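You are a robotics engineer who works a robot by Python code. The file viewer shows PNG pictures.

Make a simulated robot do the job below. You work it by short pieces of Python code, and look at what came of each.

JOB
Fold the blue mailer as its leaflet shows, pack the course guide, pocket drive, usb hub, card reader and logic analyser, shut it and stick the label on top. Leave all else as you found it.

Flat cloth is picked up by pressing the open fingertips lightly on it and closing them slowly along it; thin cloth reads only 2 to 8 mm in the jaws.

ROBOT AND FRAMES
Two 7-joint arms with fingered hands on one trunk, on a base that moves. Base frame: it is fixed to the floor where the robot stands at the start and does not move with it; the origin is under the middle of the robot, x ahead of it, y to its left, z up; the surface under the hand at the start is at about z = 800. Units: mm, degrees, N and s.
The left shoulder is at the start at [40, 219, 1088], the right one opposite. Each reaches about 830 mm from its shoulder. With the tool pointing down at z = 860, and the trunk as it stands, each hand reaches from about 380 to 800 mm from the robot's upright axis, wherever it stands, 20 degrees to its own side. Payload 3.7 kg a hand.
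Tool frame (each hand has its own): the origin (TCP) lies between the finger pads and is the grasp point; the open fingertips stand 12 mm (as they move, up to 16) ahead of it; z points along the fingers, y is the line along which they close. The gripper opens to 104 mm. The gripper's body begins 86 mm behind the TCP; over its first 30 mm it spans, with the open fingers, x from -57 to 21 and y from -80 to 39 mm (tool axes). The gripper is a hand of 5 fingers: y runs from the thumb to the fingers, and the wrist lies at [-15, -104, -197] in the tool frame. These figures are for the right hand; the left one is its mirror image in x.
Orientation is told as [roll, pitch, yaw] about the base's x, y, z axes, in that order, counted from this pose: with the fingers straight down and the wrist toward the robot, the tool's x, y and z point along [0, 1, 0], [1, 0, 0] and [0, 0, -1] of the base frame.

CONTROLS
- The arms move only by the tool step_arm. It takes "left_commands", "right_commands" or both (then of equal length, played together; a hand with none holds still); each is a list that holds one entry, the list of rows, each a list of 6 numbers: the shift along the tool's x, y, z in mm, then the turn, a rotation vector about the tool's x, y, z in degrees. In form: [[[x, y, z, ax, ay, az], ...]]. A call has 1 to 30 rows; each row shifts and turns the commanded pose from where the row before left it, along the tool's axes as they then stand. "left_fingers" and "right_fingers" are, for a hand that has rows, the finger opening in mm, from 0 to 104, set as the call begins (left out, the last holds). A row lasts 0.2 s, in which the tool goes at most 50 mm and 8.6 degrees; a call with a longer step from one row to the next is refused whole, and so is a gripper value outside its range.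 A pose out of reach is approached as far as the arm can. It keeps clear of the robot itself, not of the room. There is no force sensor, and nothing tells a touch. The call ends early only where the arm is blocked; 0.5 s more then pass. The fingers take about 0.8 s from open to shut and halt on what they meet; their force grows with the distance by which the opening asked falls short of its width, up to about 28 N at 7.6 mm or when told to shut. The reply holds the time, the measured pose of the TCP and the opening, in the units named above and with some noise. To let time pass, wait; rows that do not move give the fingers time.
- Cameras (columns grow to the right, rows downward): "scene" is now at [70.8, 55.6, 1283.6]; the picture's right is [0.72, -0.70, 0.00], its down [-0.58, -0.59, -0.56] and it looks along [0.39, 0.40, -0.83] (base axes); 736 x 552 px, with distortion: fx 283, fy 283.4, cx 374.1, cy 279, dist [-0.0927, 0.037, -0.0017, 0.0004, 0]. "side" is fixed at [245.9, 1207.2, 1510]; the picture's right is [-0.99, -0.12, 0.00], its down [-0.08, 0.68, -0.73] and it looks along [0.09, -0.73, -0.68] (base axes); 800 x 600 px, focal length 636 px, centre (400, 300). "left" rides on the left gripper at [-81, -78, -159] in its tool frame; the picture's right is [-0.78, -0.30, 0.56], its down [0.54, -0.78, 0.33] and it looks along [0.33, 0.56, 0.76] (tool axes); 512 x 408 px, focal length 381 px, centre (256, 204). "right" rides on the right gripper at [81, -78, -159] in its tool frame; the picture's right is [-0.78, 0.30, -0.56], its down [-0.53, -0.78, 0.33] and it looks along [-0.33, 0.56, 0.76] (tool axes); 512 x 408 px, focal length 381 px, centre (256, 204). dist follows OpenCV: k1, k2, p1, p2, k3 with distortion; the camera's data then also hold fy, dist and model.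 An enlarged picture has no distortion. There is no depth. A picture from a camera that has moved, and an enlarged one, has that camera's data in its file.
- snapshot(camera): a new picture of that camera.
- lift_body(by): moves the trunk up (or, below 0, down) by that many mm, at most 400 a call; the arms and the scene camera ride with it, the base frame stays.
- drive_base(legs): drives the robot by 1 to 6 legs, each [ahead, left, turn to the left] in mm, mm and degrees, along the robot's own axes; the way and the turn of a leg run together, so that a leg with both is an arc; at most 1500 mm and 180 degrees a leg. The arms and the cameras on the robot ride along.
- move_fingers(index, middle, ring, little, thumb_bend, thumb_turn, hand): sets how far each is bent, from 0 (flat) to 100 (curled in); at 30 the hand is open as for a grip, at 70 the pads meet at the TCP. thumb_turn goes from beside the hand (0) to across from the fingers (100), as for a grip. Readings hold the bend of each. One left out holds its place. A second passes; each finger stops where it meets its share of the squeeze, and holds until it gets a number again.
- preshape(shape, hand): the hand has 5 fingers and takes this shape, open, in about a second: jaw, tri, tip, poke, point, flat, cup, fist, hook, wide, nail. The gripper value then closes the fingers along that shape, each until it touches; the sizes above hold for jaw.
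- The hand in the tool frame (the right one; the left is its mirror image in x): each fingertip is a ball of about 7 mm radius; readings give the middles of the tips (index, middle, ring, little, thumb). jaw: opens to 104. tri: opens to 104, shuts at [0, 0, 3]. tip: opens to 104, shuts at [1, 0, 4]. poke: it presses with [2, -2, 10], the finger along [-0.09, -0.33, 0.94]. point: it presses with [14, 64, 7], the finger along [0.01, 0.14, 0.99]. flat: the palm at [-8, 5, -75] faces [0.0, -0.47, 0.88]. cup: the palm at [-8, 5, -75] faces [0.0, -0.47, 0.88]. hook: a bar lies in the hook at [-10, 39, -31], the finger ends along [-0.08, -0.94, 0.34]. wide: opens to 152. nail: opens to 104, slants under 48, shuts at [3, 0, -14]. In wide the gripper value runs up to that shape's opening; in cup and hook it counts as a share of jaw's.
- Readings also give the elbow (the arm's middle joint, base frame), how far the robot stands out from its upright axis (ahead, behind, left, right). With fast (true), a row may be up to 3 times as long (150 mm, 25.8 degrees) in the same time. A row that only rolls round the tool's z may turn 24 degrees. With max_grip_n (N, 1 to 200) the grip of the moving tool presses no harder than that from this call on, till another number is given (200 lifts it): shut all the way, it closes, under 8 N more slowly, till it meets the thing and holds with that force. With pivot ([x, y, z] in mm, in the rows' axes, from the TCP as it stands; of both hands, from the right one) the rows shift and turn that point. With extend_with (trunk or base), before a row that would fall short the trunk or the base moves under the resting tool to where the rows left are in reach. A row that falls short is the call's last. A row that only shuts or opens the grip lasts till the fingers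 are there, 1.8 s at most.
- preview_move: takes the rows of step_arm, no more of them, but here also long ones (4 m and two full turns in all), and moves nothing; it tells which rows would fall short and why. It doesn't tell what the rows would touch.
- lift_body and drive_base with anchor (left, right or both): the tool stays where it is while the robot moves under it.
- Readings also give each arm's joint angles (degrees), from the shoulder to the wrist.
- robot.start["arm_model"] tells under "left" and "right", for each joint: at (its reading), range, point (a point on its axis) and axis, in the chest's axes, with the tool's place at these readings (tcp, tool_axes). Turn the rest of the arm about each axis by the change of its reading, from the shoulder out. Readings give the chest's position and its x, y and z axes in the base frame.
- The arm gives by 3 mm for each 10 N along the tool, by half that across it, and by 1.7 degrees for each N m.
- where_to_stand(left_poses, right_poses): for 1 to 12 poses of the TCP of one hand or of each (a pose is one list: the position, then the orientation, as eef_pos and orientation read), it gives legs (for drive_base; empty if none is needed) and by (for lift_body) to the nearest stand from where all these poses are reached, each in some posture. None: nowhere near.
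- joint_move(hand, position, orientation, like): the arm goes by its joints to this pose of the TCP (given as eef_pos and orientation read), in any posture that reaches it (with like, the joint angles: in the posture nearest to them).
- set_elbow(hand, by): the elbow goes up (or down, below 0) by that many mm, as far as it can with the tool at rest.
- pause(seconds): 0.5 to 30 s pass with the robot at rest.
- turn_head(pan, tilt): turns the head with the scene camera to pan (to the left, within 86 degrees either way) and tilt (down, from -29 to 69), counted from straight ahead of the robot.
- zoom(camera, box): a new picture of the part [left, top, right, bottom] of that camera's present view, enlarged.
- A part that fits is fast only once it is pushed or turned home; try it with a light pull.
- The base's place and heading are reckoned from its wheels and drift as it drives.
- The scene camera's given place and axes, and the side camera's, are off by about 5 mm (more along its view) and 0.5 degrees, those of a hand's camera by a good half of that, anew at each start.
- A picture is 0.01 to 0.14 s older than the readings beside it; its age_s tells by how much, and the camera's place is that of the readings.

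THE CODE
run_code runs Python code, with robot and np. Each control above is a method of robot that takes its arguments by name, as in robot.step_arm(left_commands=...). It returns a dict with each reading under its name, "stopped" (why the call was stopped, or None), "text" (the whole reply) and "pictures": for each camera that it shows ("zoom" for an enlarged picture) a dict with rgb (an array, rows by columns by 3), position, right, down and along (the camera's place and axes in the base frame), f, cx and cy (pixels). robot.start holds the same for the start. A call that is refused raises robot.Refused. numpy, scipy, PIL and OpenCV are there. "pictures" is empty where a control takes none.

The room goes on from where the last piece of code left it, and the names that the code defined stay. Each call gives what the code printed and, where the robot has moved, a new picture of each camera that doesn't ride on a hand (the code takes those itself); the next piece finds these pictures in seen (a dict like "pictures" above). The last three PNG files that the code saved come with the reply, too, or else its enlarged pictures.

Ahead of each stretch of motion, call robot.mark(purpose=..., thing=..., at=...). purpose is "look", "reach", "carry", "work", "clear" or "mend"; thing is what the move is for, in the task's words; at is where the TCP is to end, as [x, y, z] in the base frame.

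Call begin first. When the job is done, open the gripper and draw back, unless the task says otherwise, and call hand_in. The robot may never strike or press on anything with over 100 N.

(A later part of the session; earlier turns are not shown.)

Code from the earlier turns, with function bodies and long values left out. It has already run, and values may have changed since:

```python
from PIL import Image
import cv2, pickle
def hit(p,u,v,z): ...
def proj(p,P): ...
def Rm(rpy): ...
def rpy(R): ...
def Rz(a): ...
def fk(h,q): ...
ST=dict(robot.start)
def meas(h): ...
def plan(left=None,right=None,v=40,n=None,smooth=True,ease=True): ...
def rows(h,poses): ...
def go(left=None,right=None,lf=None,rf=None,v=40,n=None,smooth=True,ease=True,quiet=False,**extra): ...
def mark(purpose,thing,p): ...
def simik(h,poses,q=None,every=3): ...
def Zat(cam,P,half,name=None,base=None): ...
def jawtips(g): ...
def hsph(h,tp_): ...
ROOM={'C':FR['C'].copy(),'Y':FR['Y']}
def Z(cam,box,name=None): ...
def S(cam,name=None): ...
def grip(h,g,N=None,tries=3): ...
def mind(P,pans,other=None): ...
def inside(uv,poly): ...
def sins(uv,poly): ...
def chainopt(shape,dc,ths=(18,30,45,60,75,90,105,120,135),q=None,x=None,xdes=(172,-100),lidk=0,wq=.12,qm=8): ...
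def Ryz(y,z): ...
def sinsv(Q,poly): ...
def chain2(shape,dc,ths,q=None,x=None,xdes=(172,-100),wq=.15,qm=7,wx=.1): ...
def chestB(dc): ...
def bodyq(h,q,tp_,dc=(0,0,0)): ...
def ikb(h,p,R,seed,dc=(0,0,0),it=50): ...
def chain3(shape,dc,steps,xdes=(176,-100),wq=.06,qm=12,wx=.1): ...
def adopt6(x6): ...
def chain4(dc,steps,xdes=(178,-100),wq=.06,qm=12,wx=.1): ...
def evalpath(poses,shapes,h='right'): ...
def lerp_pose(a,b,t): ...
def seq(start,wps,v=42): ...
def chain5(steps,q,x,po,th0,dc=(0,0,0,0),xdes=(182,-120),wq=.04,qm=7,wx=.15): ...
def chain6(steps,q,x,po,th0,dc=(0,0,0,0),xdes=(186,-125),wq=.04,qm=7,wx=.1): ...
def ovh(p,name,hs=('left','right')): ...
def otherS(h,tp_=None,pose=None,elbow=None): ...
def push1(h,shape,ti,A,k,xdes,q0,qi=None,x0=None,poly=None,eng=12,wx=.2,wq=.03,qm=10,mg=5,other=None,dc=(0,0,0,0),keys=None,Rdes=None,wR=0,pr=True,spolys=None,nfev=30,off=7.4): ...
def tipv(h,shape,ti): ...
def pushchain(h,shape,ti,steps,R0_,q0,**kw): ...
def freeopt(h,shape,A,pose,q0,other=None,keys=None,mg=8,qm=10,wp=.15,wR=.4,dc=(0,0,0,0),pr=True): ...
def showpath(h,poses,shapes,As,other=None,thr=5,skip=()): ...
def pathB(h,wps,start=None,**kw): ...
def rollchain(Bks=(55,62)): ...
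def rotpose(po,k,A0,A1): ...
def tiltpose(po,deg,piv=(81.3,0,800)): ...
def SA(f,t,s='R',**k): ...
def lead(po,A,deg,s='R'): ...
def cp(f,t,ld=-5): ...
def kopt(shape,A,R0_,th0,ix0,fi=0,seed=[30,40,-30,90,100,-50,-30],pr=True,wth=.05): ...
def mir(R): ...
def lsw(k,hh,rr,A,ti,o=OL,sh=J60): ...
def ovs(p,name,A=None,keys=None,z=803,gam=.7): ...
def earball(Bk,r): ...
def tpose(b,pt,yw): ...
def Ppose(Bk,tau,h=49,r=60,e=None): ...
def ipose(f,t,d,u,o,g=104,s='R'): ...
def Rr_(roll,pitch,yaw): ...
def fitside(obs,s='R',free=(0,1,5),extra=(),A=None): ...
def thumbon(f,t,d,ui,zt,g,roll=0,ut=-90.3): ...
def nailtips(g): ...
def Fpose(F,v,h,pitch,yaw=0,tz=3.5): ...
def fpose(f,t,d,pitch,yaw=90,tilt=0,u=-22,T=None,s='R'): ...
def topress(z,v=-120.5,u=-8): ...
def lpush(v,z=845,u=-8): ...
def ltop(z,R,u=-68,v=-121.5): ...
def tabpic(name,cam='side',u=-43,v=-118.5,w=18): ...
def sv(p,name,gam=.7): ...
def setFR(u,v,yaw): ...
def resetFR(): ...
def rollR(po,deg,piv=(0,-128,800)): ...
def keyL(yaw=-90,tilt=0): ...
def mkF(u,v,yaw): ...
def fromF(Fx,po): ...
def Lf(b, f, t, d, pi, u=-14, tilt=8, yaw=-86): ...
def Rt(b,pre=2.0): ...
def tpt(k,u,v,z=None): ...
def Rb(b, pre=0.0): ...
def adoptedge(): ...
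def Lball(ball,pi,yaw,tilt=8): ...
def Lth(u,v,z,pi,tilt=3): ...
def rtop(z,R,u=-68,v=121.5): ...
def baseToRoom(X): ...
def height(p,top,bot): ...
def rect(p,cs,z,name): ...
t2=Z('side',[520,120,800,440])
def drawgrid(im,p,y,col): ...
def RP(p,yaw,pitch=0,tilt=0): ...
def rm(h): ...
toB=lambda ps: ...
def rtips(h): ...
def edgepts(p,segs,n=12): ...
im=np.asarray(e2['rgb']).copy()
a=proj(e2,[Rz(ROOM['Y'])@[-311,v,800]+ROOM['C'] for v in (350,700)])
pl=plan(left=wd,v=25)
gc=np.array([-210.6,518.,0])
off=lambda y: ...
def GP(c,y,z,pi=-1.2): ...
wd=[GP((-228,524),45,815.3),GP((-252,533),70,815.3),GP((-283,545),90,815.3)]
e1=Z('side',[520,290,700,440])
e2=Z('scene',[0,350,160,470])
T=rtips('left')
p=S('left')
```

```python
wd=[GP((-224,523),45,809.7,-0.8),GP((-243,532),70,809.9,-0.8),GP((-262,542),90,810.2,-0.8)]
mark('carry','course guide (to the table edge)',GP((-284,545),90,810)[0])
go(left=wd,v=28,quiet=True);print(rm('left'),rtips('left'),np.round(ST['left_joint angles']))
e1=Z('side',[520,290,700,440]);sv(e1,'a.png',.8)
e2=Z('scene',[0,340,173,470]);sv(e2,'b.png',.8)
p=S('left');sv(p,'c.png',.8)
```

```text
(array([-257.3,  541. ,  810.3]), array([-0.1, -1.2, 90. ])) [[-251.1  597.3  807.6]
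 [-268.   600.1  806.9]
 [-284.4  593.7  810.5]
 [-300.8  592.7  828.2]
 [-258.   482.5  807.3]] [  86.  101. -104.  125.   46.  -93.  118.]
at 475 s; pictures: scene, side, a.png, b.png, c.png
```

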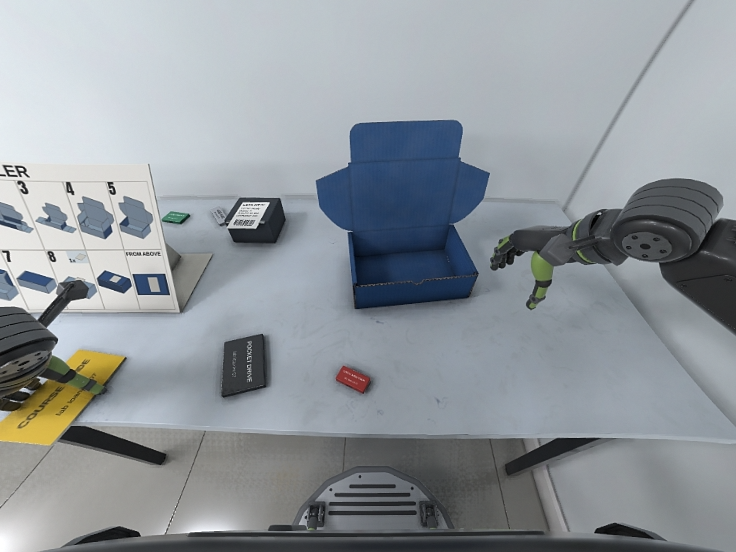

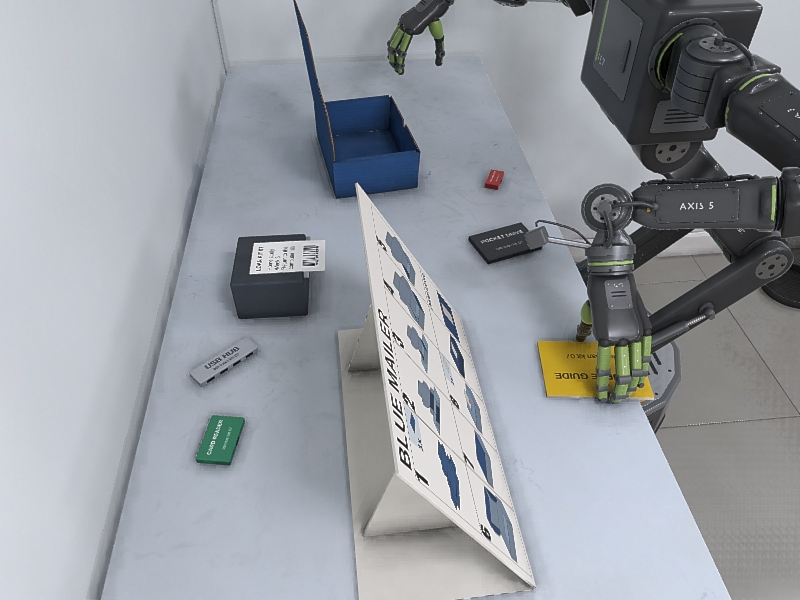

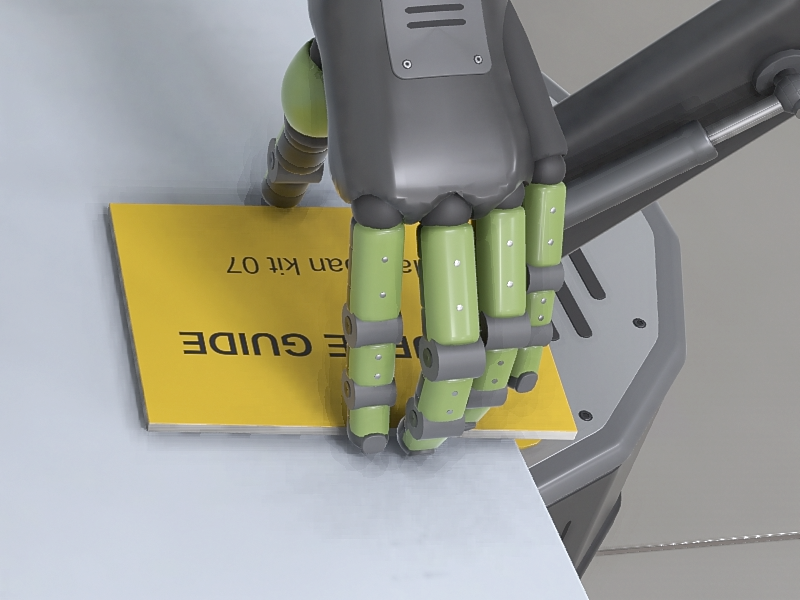

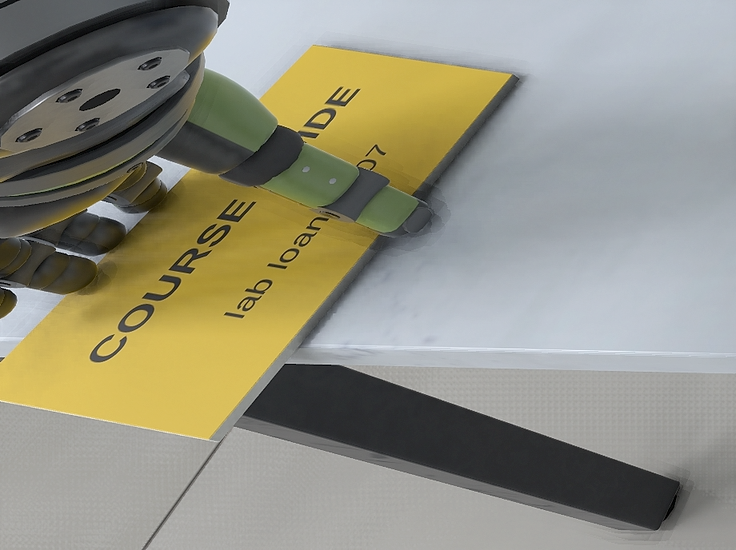

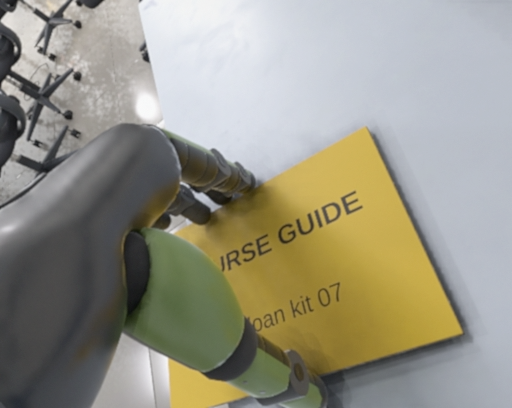

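```python
for pp,cs,z in [(e1,[(109,203),(147,424),(577,432)],805.2),(e2,[(314,44),(513,74),(209,440)],805.2),(p,[(366,126),(463,333)],805.2),(e1,[(517,440),(588,598)],800),(e2,[(300,346),(736,353)],800),(p,[(139,2),(163,123)],800)]:
    print(np.round(baseToRoom([hit(pp,*c,z) for c in cs]),1).tolist())
```

```text
[[-193.2, 479.4, 805.2], [-179.1, 583.5, 805.2], [-326.1, 602.2, 805.2]]
[[-181.4, 585.9, 805.2], [-194.7, 481.9, 805.2], [-341.9, 500.6, 805.2]]
[[-177.2, 582.7, 805.2], [-189.7, 479.9, 805.2]]
[[-307.0, 599.6, 800.0], [-305.8, 664.9, 800.0]]
[[-308.4, 496.7, 800.0], [-307.8, 321.8, 800.0]]
[[-300.0, 907.8, 800.0], [-303.9, 706.0, 800.0]]
at 475 s; pictures: none, as the robot has not moved
```

```python
go(left=[RP([-284.5,541,810.0],96,-0.8)],v=10,quiet=True)
grip('left',118)
print(rm('left'),rtips('left'))
e1=Z('side',[520,290,700,440]);sv(e1,'a.png',.8)
e2=Z('scene',[0,350,173,480]);sv(e2,'b.png',.8)
p=S('left');sv(p,'c.png',.8)
```

```text
left gap 115.5 t 478.2 [[-5.7, 62.3, 1.4], [10.2, 65.9, -0.3], [27.6, 66.7, -4.3], [42.2, 60.2, -21.1], [-1.0, -66.6, -2.2]]
(array([-284.5,  543.8,  806.8]), array([ 0.3, -0.8, 95.9])) [[-285.2  606.3  806.2]
 [-301.4  608.3  808.1]
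 [-318.8  607.2  812.2]
 [-332.5  599.   829. ]
 [-276.6  477.6  808.1]]
at 478 s; pictures: scene, side, a.png, b.png, c.png
```

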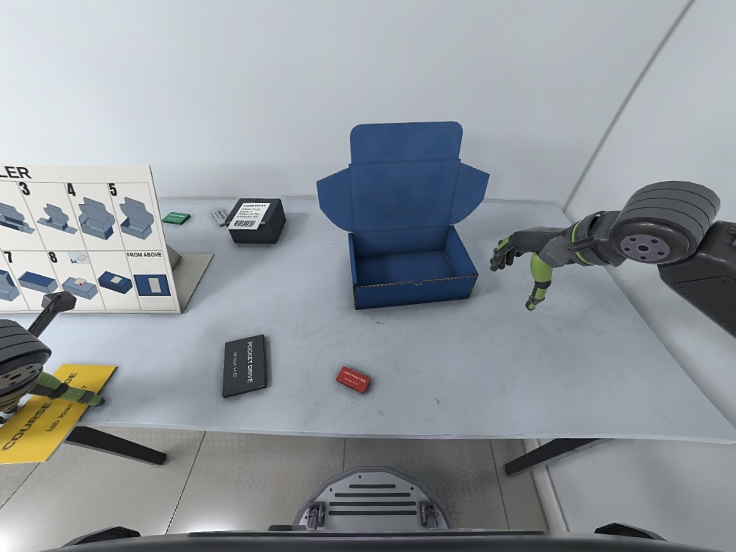

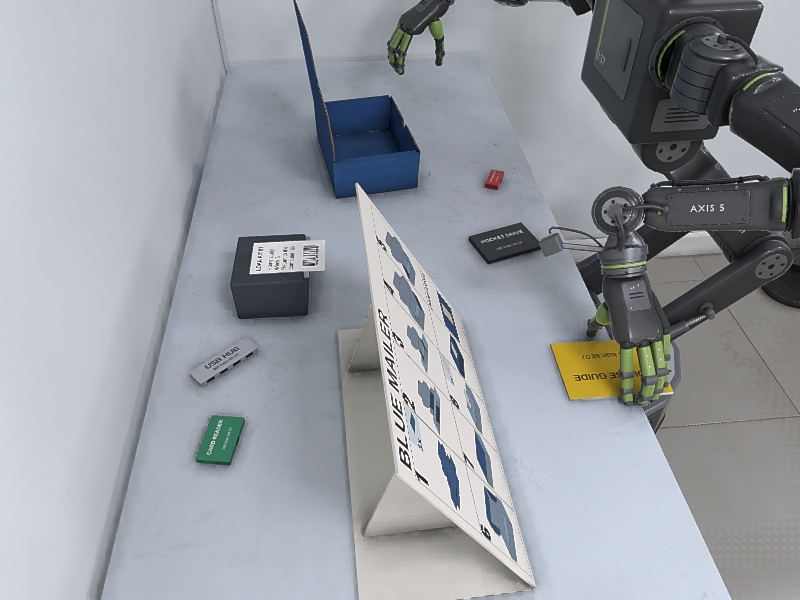

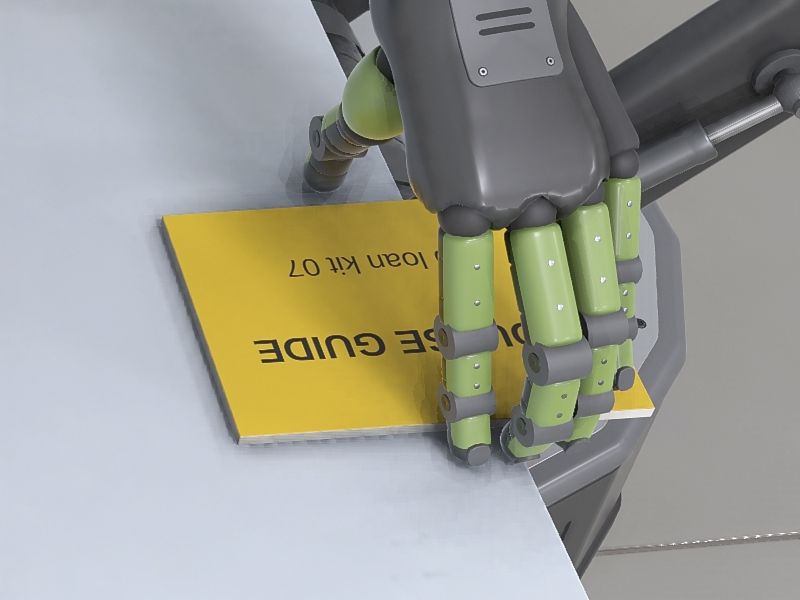

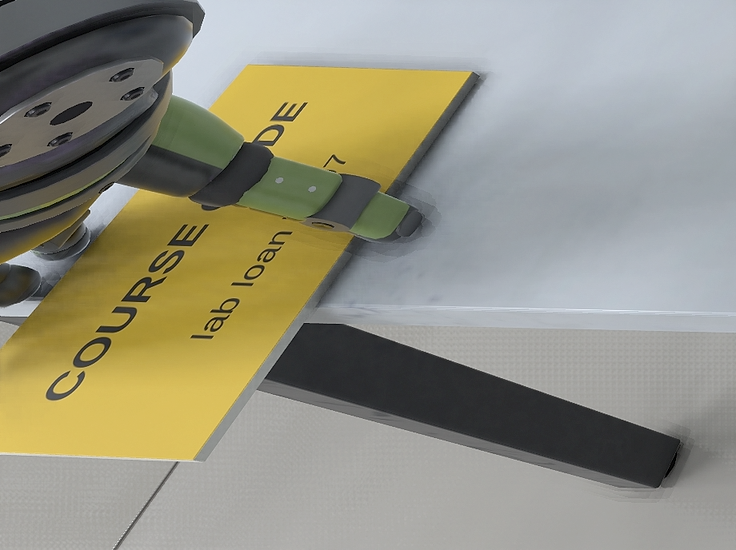

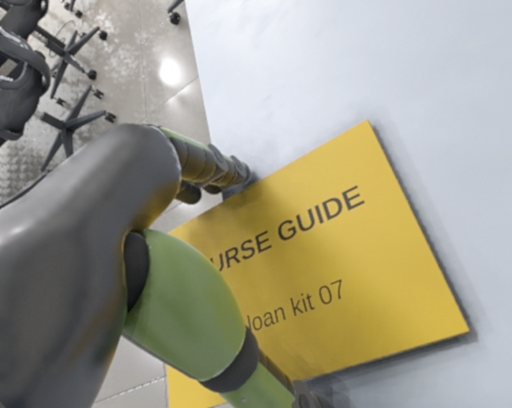

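```python
for pp,cs,z in [(e1,[(162,215),(239,437),(654,408)],805.2),(e2,[(247,64),(474,71),(196,459)],805.2),(p,[(367,119),(470,331)],805.2),(p,[(185,2),(212,142)],800)]:
    print(np.round(baseToRoom([hit(pp,*c,z) for c in cs]),1).tolist())
```

```text
[[-211.4, 487.5, 805.2], [-209.2, 592.3, 805.2], [-357.0, 594.8, 805.2]]
[[-211.2, 595.8, 805.2], [-212.6, 489.9, 805.2], [-360.6, 492.0, 805.2]]
[[-207.9, 591.3, 805.2], [-209.2, 487.1, 805.2]]
[[-302.9, 818.3, 800.0], [-303.3, 645.5, 800.0]]
at 478 s; pictures: none, as the robot has not moved
```

```python
w=[RP([-298,539,812.5],93,-0.8),RP([-320,537.8,812],89.3,-0.8),RP([-323,537.5,807.2],89.3,-0.8)]
mark('reach','course guide (overhanging end)',w[-1][0])
go(left=w,lf=121,v=12,quiet=True)
print(rm('left'),rtips('left'),np.round(ST['left_joint angles']))
p=S('left');sv(p,'c.png',.8)
for c in [(367,119)]: pass
e1=Z('side',[540,300,700,420]);sv(e1,'a.png',.8)
```

```text
(array([-325.5,  539. ,  805.1]), array([ 0.1, -0.7, 89.1])) [[-318.6  605.7  808.7]
 [-335.3  606.6  806.5]
 [-351.4  606.9  811.3]
 [-366.9  604.5  830.7]
 [-326.3  471.3  807.6]] [  87.  114. -109.  134.   41.  -89.  116.]
at 480 s; pictures: scene, side, c.png, a.png
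```

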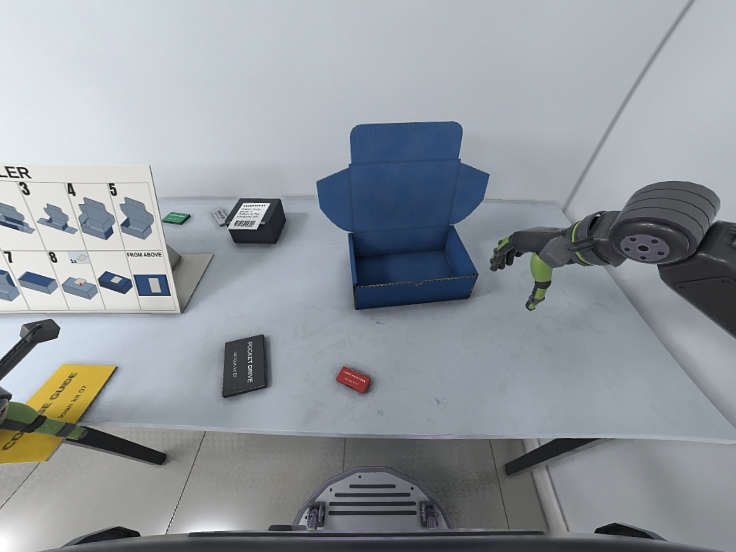

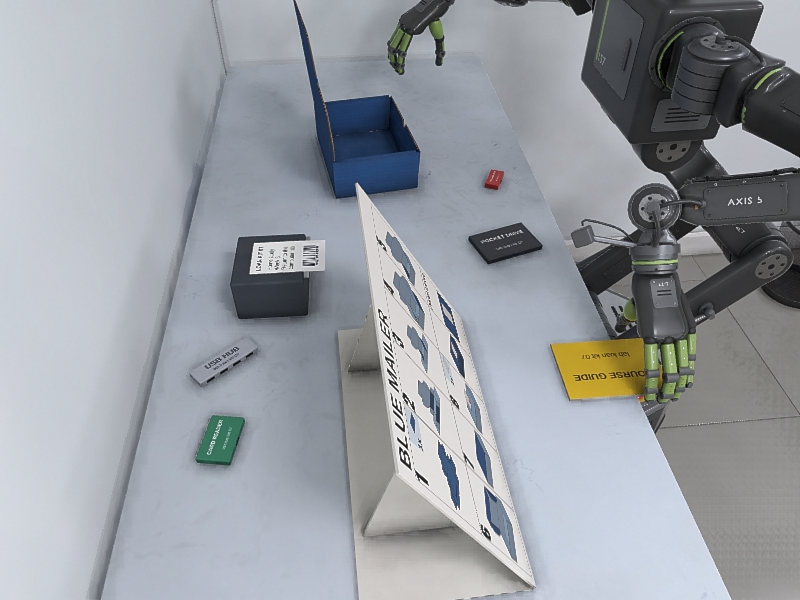

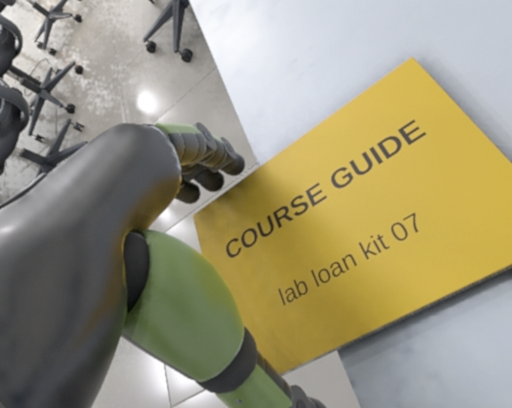

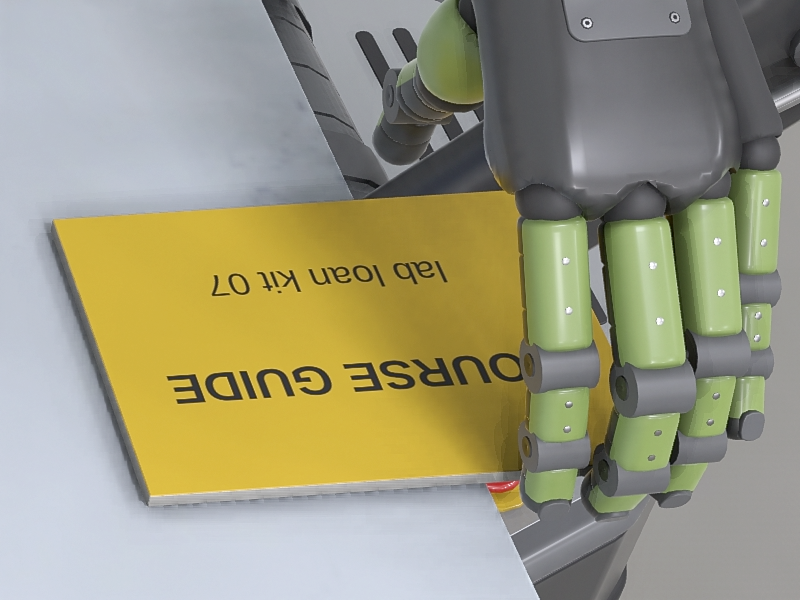

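```python
g0=np.array([-321,538.5,805.3])
go(left=[RP(g0,89.3,-1.0)],v=8,quiet=True)
grip('left',94)
print(rm('left'),rtips('left'))
mark('carry','course guide',np.array([0,55,815.]))
go(left=[RP(g0+[6,0,16],89.3,-1.0)],v=8,quiet=True)
print(rm('left'),rtips('left'),ST['left_finger_gap'])
p=S('left');sv(p,'c.png',.8)
e1=Z('side',[540,300,700,420]);sv(e1,'a.png',.8)
e2=Z('scene',[0,350,173,480]);sv(e2,'b.png',.8)
```

```text
left gap 100.3 t 481.5 [[-6.3, 57.8, 3.2], [11.2, 56.3, 4.4], [28.5, 56.0, -0.4], [42.0, 49.4, -14.2], [0.0, -58.8, 2.2]]
(array([-320.9,  539.5,  804. ]), array([-0.1, -0.6, 89.3])) [[-313.9  597.2  801.4]
 [-331.4  596.   800.2]
 [-348.8  595.8  804.9]
 [-362.4  589.2  818.6]
 [-321.6  480.7  801.2]]
(array([-315.7,  538.1,  818.7]), array([ 0.1, -0.8, 89.3])) [[-309.9  592.3  815.9]
 [-326.3  592.3  815.2]
 [-343.3  593.6  819.7]
 [-357.4  587.9  834.3]
 [-317.1  483.5  814.8]] 94.5
at 483 s; pictures: scene, side, c.png, a.png, b.png
```

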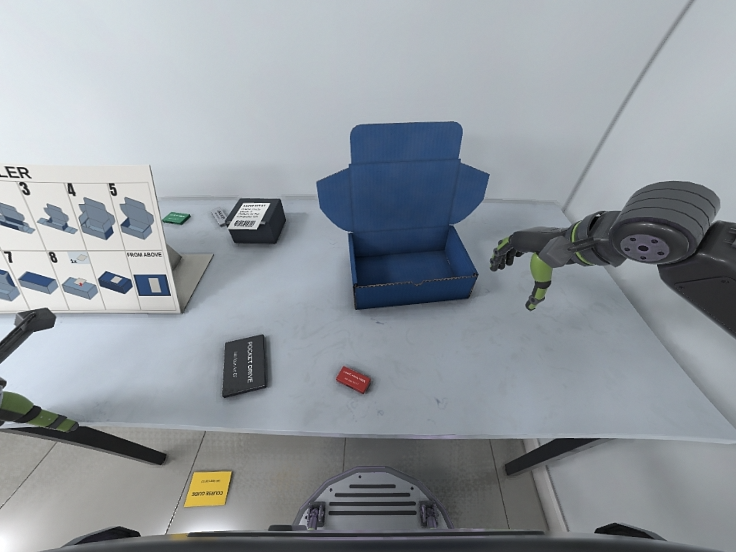

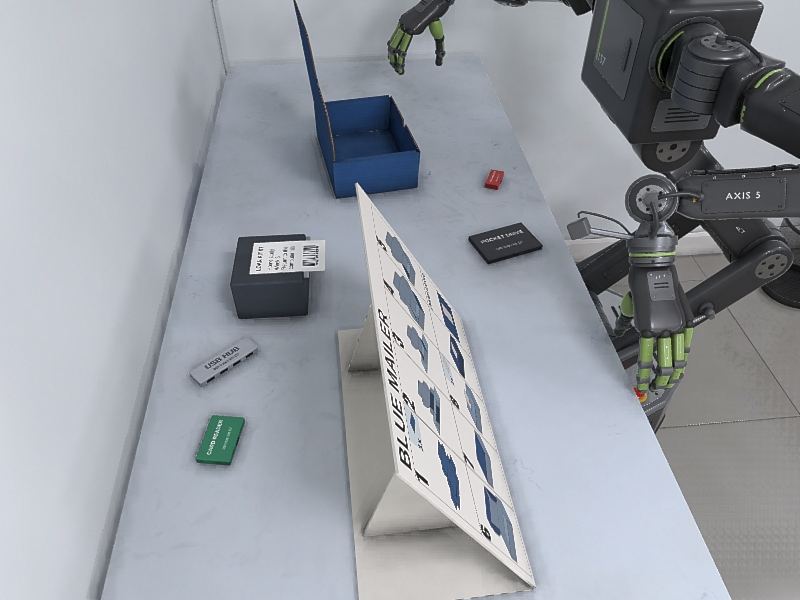

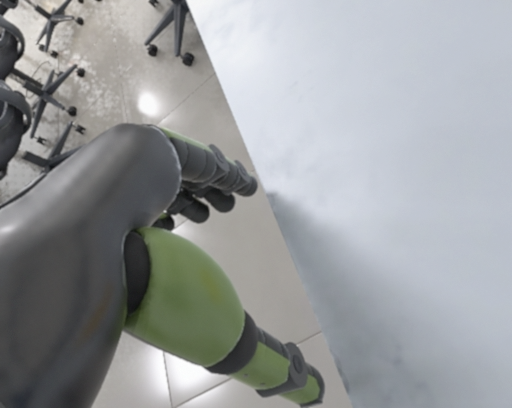

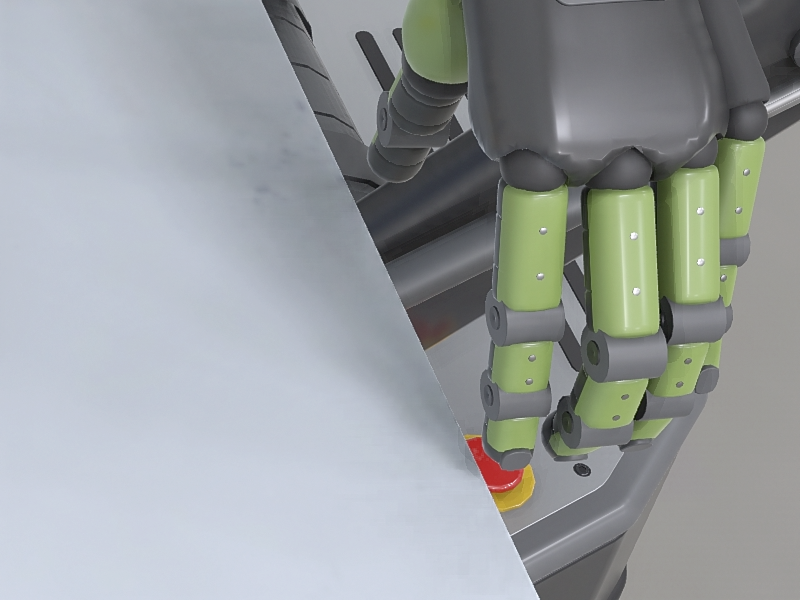

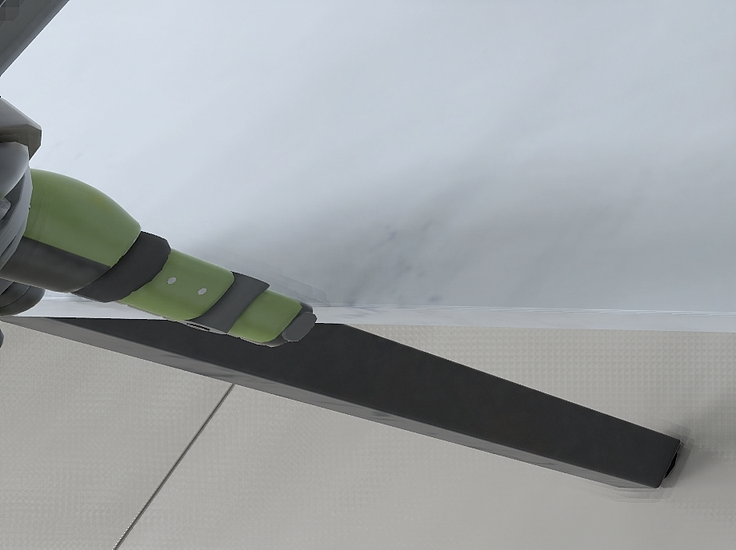

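```python
f1=Z('scene',[110,415,330,552]);sv(f1,'a.png',.8)
f2=Z('scene',[175,460,245,513]);sv(f2,'b.png',.8)
print(f1['position'])
for yaw in (0,-90,90):
    print(yaw,robot.where_to_stand(left_poses=[[float(x) for x in np.r_[hit(S('scene'),207,488,5)[:2],10,0,0,yaw+13]]])['text'][:400])
```

```text
[   0.3    2.  1291.2]
0 legs: None
by: None
-90 legs: None
by: None
90 legs: None
by: None
at 483 s; pictures: scene, side, a.png, b.png
```

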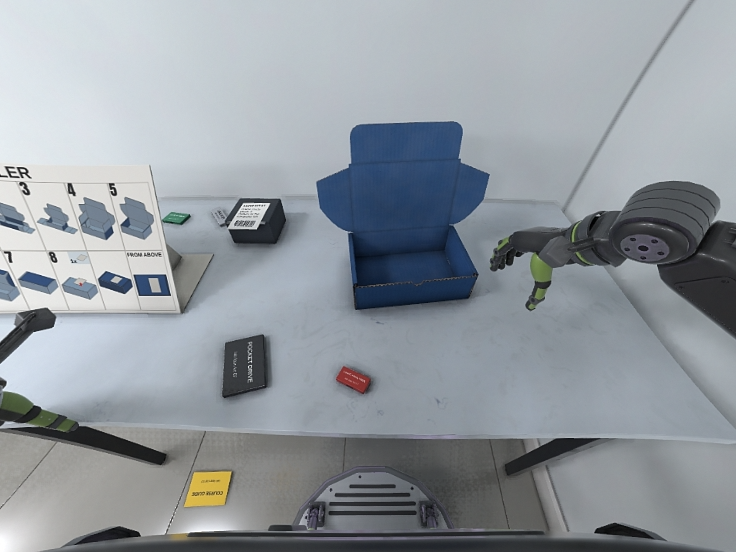

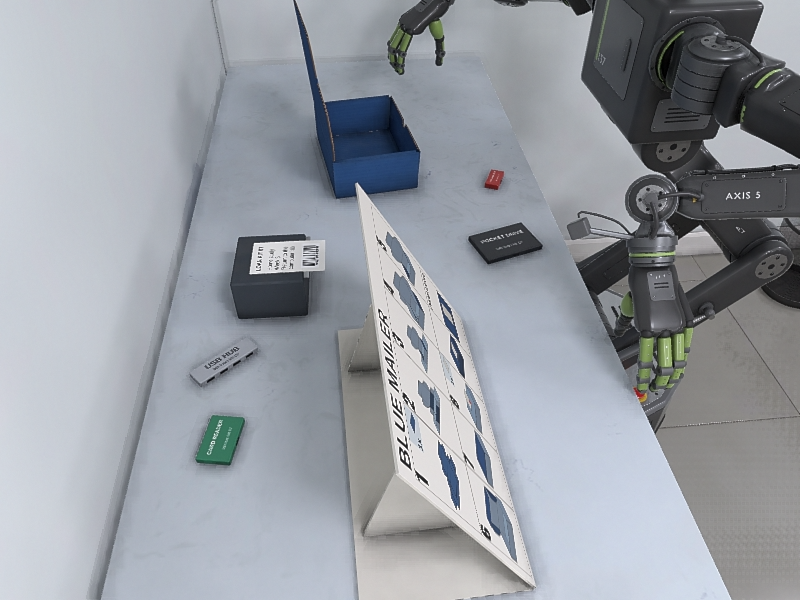

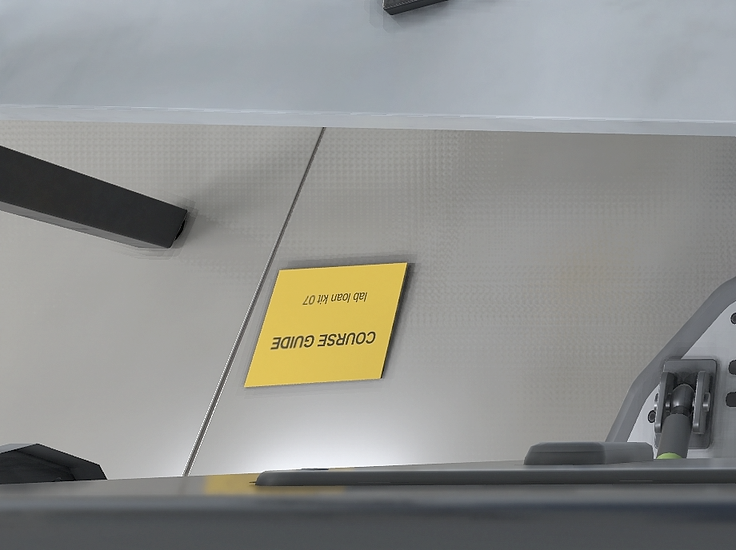

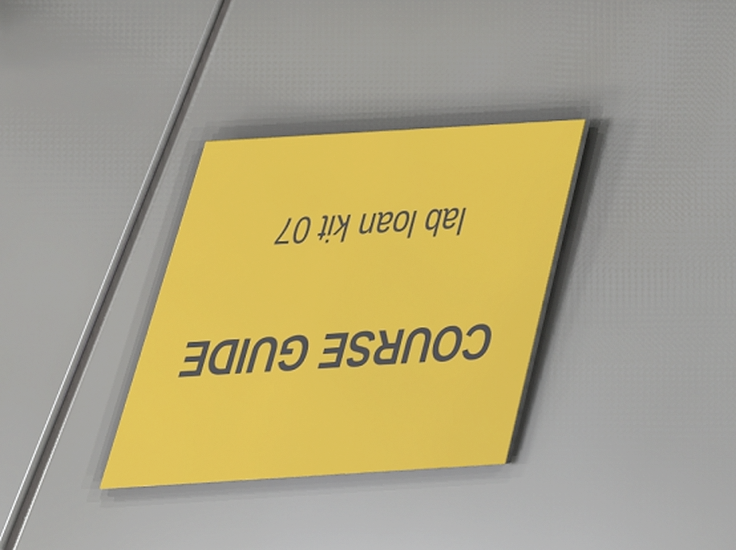

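```python
GF=rect(f2,[(206,142),(585,119),(506,463),(100,489)],5,'guide on floor');print(baseToRoom(GF))
print('leg foot',baseToRoom([hit(f1,188,210,8),hit(f1,171,248,8)]))
am=robot.start['arm_model']['left'];print(am['range'])
gx=GF.mean(0)
for z in (10,40,80,120,200):
    for o in ([0,0,0],[0,28,-77],[0,28,13],[0,28,103]):
        t=robot.where_to_stand(left_poses=[[float(gx[0]),float(gx[1]),float(z)]+[float(a) for a in o]]);print(z,o,t.get('legs'),t.get('by'))
```

```text
guide on floor room centre [-336.5  627.1    5. ] edges [148.7 105.6 148.3 105.5] dirs [ -86.1 -174.4   93.9    5.8]
[[-289.1  706.5    5. ]
 [-278.9  558.1    5. ]
 [-384.   547.9    5. ]
 [-394.   695.8    5. ]]
leg foot [[-231.4  846.4    8. ]
 [-270.   845.7    8. ]]
[[-66.0, 170.0], [-23.0, 147.0], [-147.0, 147.0], [2.0, 144.0], [-164.0, 164.0], [-115.0, 115.0], [-172.0, 172.0]]
10 [0, 0, 0] None None
10 [0, 28, -77] [[75.0, 300.0, 0.0]] -300.0
10 [0, 28, 13] [[75.0, 300.0, 0.0]] -300.0
10 [0, 28, 103] [[75.0, 300.0, 0.0]] -300.0
40 [0, 0, 0] [[0.0, 375.0, 0.0]] -300.0
40 [0, 28, -77] [[75.0, 300.0, 0.0]] -300.0
40 [0, 28, 13] [[75.0, 300.0, 0.0]] -300.0
40 [0, 28, 103] [[75.0, 300.0, 0.0]] -300.0
80 [0, 0, 0] [[0.0, 375.0, 0.0]] -300.0
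80 [0, 28, -77] [[75.0, 300.0, 0.0]] -300.0
80 [0, 28, 13] [[75.0, 300.0, 0.0]] -300.0
80 [0, 28, 103] [[75.0, 300.0, 0.0]] -300.0
120 [0, 0, 0] [[75.0, 300.0, 0.0]] -300.0
120 [0, 28, -77] [[75.0, 225.0, 0.0]] -300.0
120 [0, 28, 13] [[75.0, 225.0, 0.0]] -300.0
120 [0, 28, 103] [[75.0, 225.0, 0.0]] -300.0
200 [0, 0, 0] [[75.0, 150.0, 0.0]] -300.0
200 [0, 28, -77] [[0.0, 150.0, 0.0]] -300.0
200 [0, 28, 13] [[0.0, 150.0, 0.0]] -300.0
200 [0, 28, 103] [[0.0, 150.0, 0.0]] -300.0
at 483 s; pictures: scene, side
```

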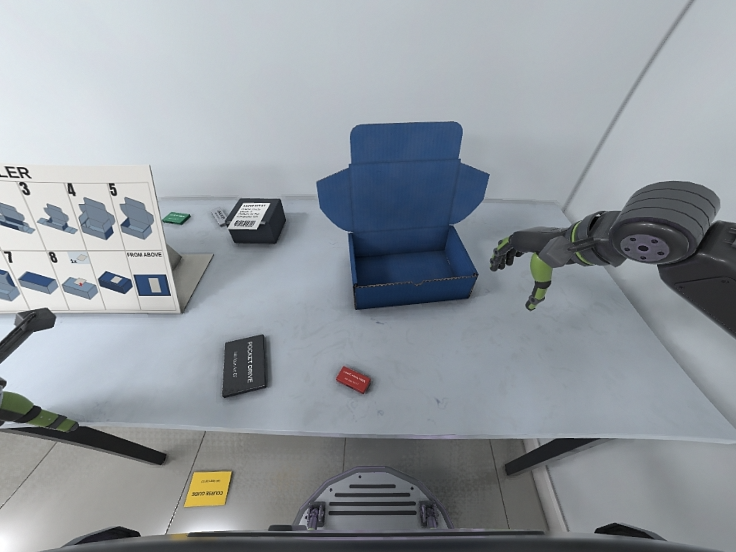

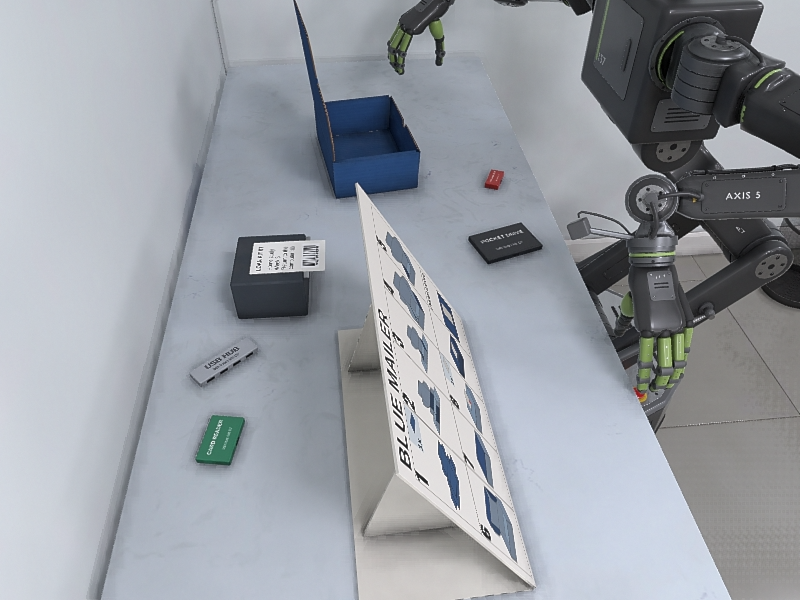

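```python
def tipW(h,i):
    p,R=meas(h);return p+R@np.array(ST[h+'_fingertips'][i])
a=Zat('left',tipW('left',4),45);sv(a,'a.png',.55)
b=Zat('left',tipW('left',0),45);sv(b,'b.png',.55)
c=Zat('side',tipW('left',0),33);sv(c,'c.png',.55)
```

```text
at 483 s; pictures: a.png, b.png, c.png
```

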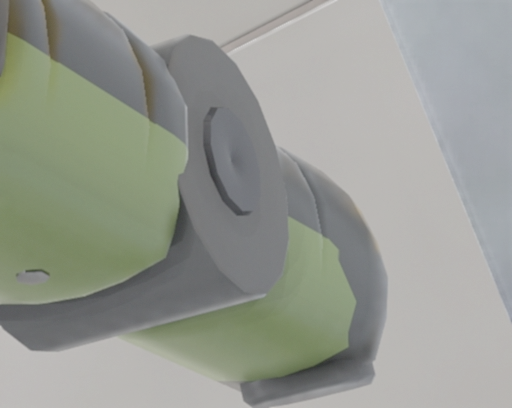

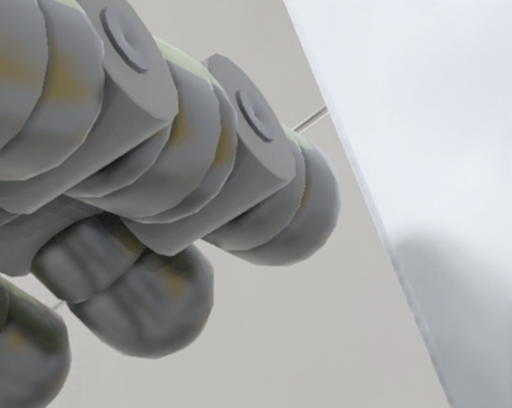

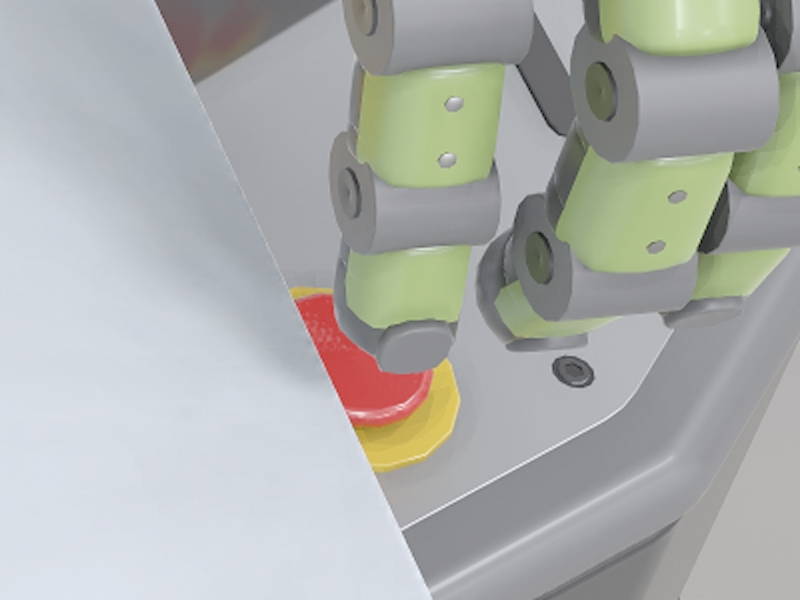

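```python
a=Zat('side',(tipW('right',0)+tipW('right',4))/2,33);sv(a,'a.png',.55)
b=Zat('scene',(tipW('right',0)+tipW('right',4))/2,45);sv(b,'b.png',.55)
c=Zat('scene',tipW('left',4),30);sv(c,'c.png',.55)
```

```text
at 483 s; pictures: a.png, b.png, c.png
```

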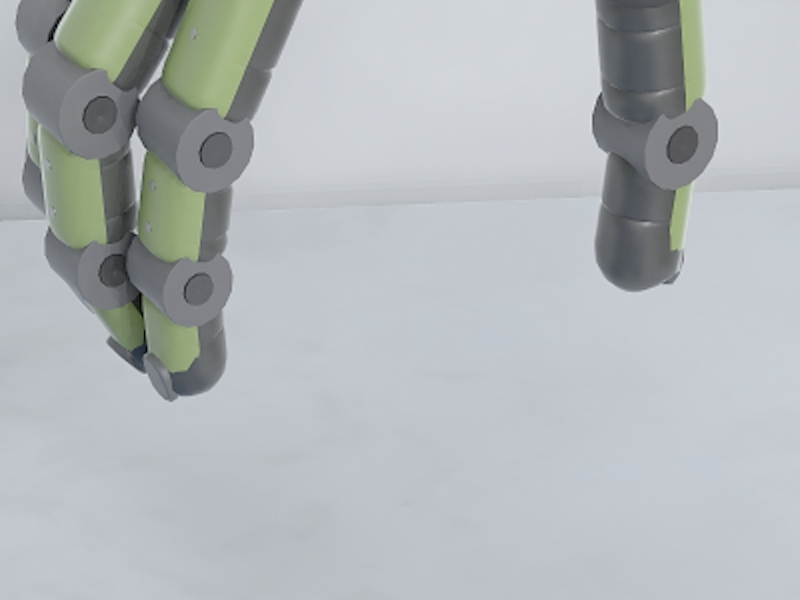

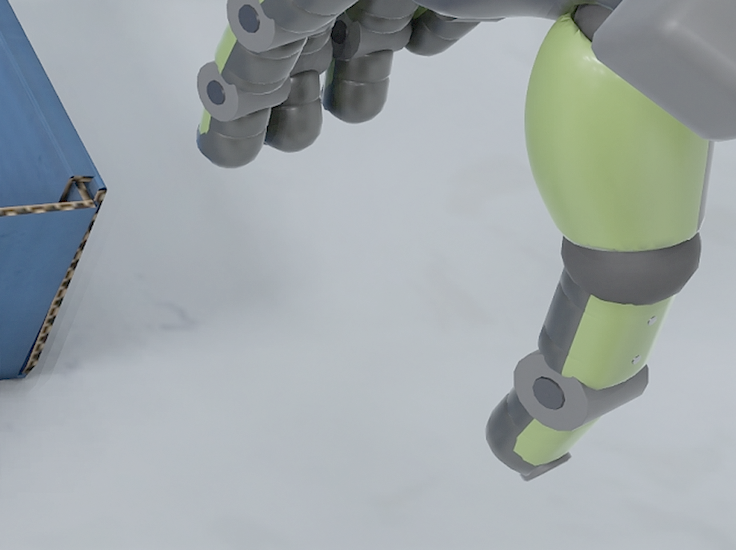

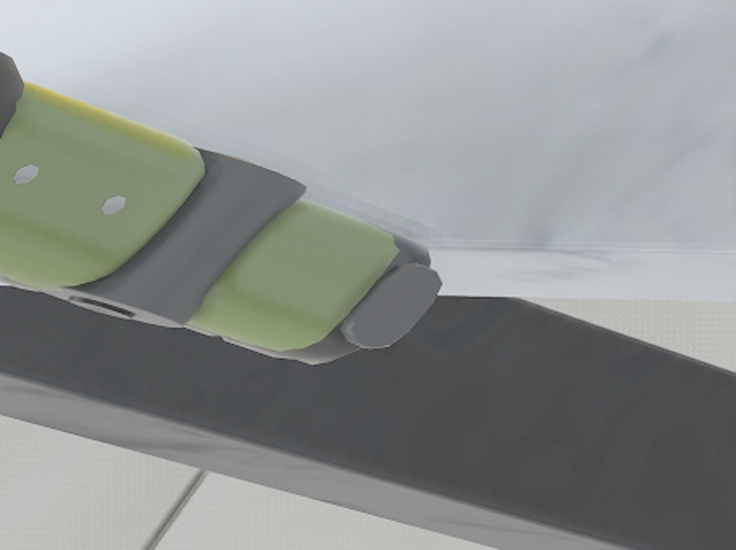

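```python
for q4 in (2,10,15,20,25,30,40):
    x,R,Pj,Aj=fk('left',[0,0,0,q4,0,0,0]);print(q4,np.round(Pj[[1,3,5]]).tolist(),round(np.linalg.norm(Pj[5]-Pj[1]),1),np.round(x),np.round(rpy(R)))
for g in (80,104):
    S_,N=hsph('left',jawtips(g));print(g,[(str(N[i]),np.round(S_[i,1:3]).tolist()) for i in range(len(N)) if (str(N[i]).endswith('tip') or (i+2<len(N) and str(N[i+2]).endswith('tip')))])
b1=Z('scene',[270,440,490,552]);sv(b1,'a.png',.7)
b2=Z('side',[570,270,730,450]);sv(b2,'b.png',.7)
p=S('left');sv(p,'c.png',.8)
```

```text
2 [[40.0, 216.0, 1.0], [60.0, 217.0, -316.0], [50.0, 218.0, -609.0]] 610.6 [  23.  203. -831.] [ 0. 35.  0.]
10 [[40.0, 216.0, 1.0], [60.0, 217.0, -316.0], [91.0, 218.0, -608.0]] 611.2 [  95.  203. -831.] [ 0. 27.  0.]
15 [[40.0, 216.0, 1.0], [60.0, 217.0, -316.0], [117.0, 218.0, -604.0]] 610.0 [ 139.  203. -826.] [ 0. 22.  0.]
20 [[40.0, 216.0, 1.0], [60.0, 217.0, -316.0], [141.0, 218.0, -598.0]] 607.7 [ 184.  203. -817.] [ 0. 17.  0.]
25 [[40.0, 216.0, 1.0], [60.0, 217.0, -316.0], [166.0, 218.0, -590.0]] 604.2 [ 227.  203. -805.] [ 0. 12.  0.]
30 [[40.0, 216.0, 1.0], [60.0, 217.0, -316.0], [189.0, 218.0, -580.0]] 599.6 [ 269.  203. -788.] [0. 7. 0.]
40 [[40.0, 216.0, 1.0], [60.0, 217.0, -316.0], [233.0, 218.0, -553.0]] 587.0 [ 348.  203. -745.] [ 0. -3. -0.]
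80 [('index', [50.0, -11.0]), ('indextip', [47.0, 5.0]), ('middle', [54.0, -10.0]), ('middletip', [47.0, 4.0]), ('ring', [54.0, -14.0]), ('ringtip', [48.0, 0.0]), ('little', [48.0, -29.0]), ('littletip', [46.0, -14.0]), ('thumb', [-52.0, -10.0]), ('thumbtip', [-47.0, 3.0])]
104 [('index', [52.0, -10.0]), ('indextip', [59.0, 4.0]), ('middle', [61.0, -12.0]), ('middletip', [59.0, 4.0]), ('ring', [60.0, -15.0]), ('ringtip', [60.0, 0.0]), ('little', [57.0, -34.0]), ('littletip', [58.0, -19.0]), ('thumb', [-58.0, -11.0]), ('thumbtip', [-59.0, 3.0])]
at 483 s; pictures: a.png, b.png, c.png
```

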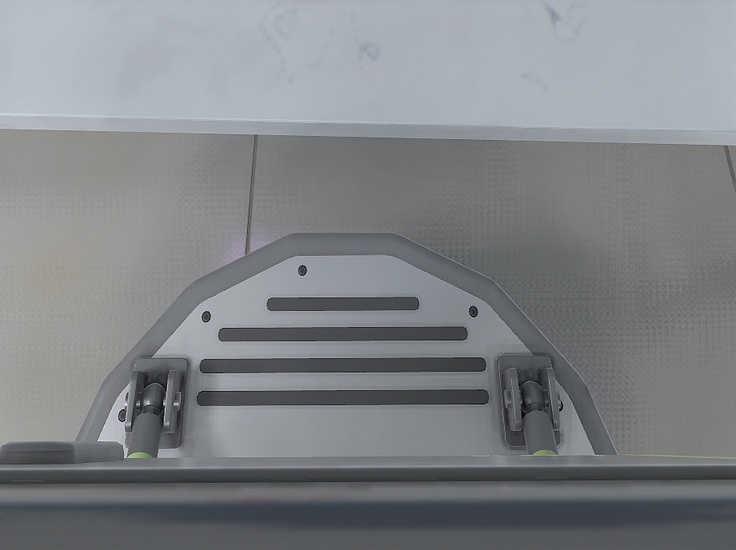

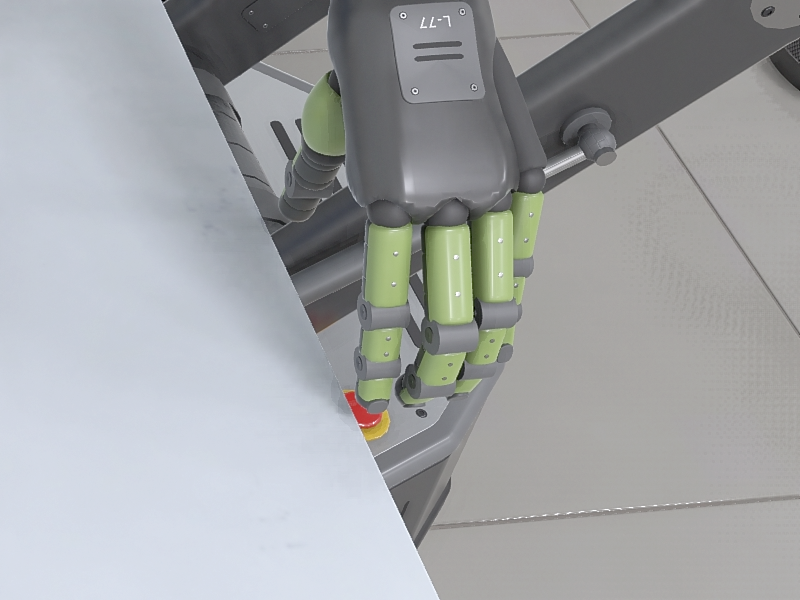

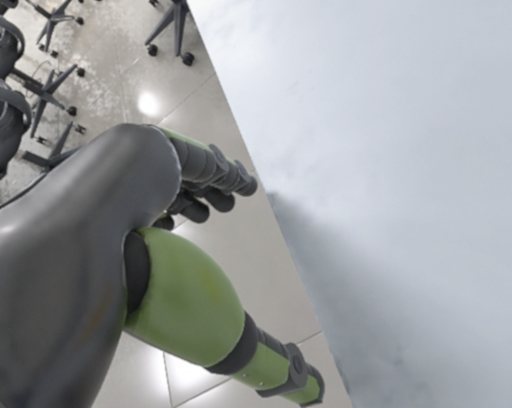

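```python
def toRob(X):
    x,y,h=ST['robot x, y, heading'];return (np.atleast_2d(X)-[x,y,0])@Rz(h)
for h in (200,250,300,350):
    print(h,'front',np.round(toRob([hit(b1,*c,h) for c in [(290,233),(395,233),(490,280),(585,380),(618,455),(190,288),(103,385),(77,440)]])[:,:2]).tolist())
    print('   rear',np.round(toRob([hit(t2,*c,h) for c in [(435,317),(505,345),(545,385),(570,425),(578,480),(560,520),(545,545),(505,570)]])[:,:2]).tolist())
for xy in [(0,380),(40,380),(100,380),(40,420),(150,350)]:
    for p_ in (0,10,28,50):
        R=Rm([0,p_,0]);w=np.array([xy[0],xy[1],11])+R@np.array([15,-104,-197]);print(xy,p_,round(np.linalg.norm(w-[40,216,762])),end=' | ')
    print()
```

```text
200 front [[255.0, 53.0], [255.0, -54.0], [216.0, -147.0], [140.0, -228.0], [89.0, -248.0], [210.0, 150.0], [137.0, 222.0], [99.0, 239.0]]
   rear [[-173.0, -256.0], [-260.0, -179.0], [-286.0, -85.0], [-287.0, -1.0], [-252.0, 101.0], [-196.0, 167.0], [-157.0, 205.0], [-88.0, 237.0]]
250 front [[248.0, 50.0], [248.0, -52.0], [211.0, -141.0], [138.0, -218.0], [89.0, -237.0], [205.0, 143.0], [135.0, 212.0], [99.0, 228.0]]
   rear [[-143.0, -204.0], [-226.0, -129.0], [-251.0, -40.0], [-252.0, 41.0], [-219.0, 140.0], [-164.0, 202.0], [-127.0, 239.0], [-60.0, 270.0]]
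300 front [[241.0, 48.0], [241.0, -50.0], [205.0, -134.0], [136.0, -208.0], [90.0, -226.0], [200.0, 136.0], [134.0, 201.0], [99.0, 216.0]]
   rear [[-112.0, -152.0], [-192.0, -80.0], [-216.0, 6.0], [-217.0, 83.0], [-185.0, 178.0], [-133.0, 238.0], [-97.0, 273.0], [-33.0, 303.0]]
350 front [[234.0, 45.0], [233.0, -48.0], [200.0, -128.0], [134.0, -197.0], [90.0, -215.0], [195.0, 128.0], [132.0, 191.0], [99.0, 205.0]]
   rear [[-81.0, -100.0], [-158.0, -31.0], [-181.0, 51.0], [-182.0, 126.0], [-151.0, 216.0], [-101.0, 274.0], [-67.0, 308.0], [-6.0, 337.0]]
(0, 380) 0 600 | (0, 380) 10 578 | (0, 380) 28 559 | (0, 380) 50 575 | 
(40, 380) 0 591 | (40, 380) 10 572 | (40, 380) 28 558 | (40, 380) 50 579 | 
(100, 380) 0 584 | (100, 380) 10 568 | (100, 380) 28 561 | (100, 380) 50 591 | 
(40, 420) 0 605 | (40, 420) 10 586 | (40, 420) 28 572 | (40, 420) 50 593 | 
(150, 350) 0 574 | (150, 350) 10 561 | (150, 350) 28 560 | (150, 350) 50 597 |
at 483 s; pictures: none, as the robot has not moved
```

```python
def floorplan(pics,ur=(-1600,0),vr=(-700,1600),s=3):
    us=np.arange(ur[1],ur[0],-s);vs=np.arange(vr[1],vr[0],-s);V,U=np.meshgrid(vs,us);X=np.stack([U.ravel(),V.ravel(),0*U.ravel()],1)@Rz(ROOM['Y']).T+ROOM['C']
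    outs=[]
    for p in pics:
        uv=proj(p,X).astype(np.float32);ok=((X-p['position'])@p['along'])>50
        im=cv2.remap(np.asarray(p['rgb']),uv[:,0].reshape(U.shape),uv[:,1].reshape(U.shape),cv2.INTER_LINEAR);im[~ok.reshape(U.shape)]=0
        c=lambda u,v:(int((vr[1]-v)/s),int((ur[1]-u)/s))
        cv2.circle(im,c(-742,457),260//s,(255,0,0),1);cv2.circle(im,c(-1062,840),100//s,(255,0,255),1);outs.append(im)
    return outs
o=floorplan([S('side'),S('left')]);Image.fromarray(o[0]).save('a.png');Image.fromarray(o[1]).save('b.png')
```

```text
at 483 s; pictures: a.png, b.png
```

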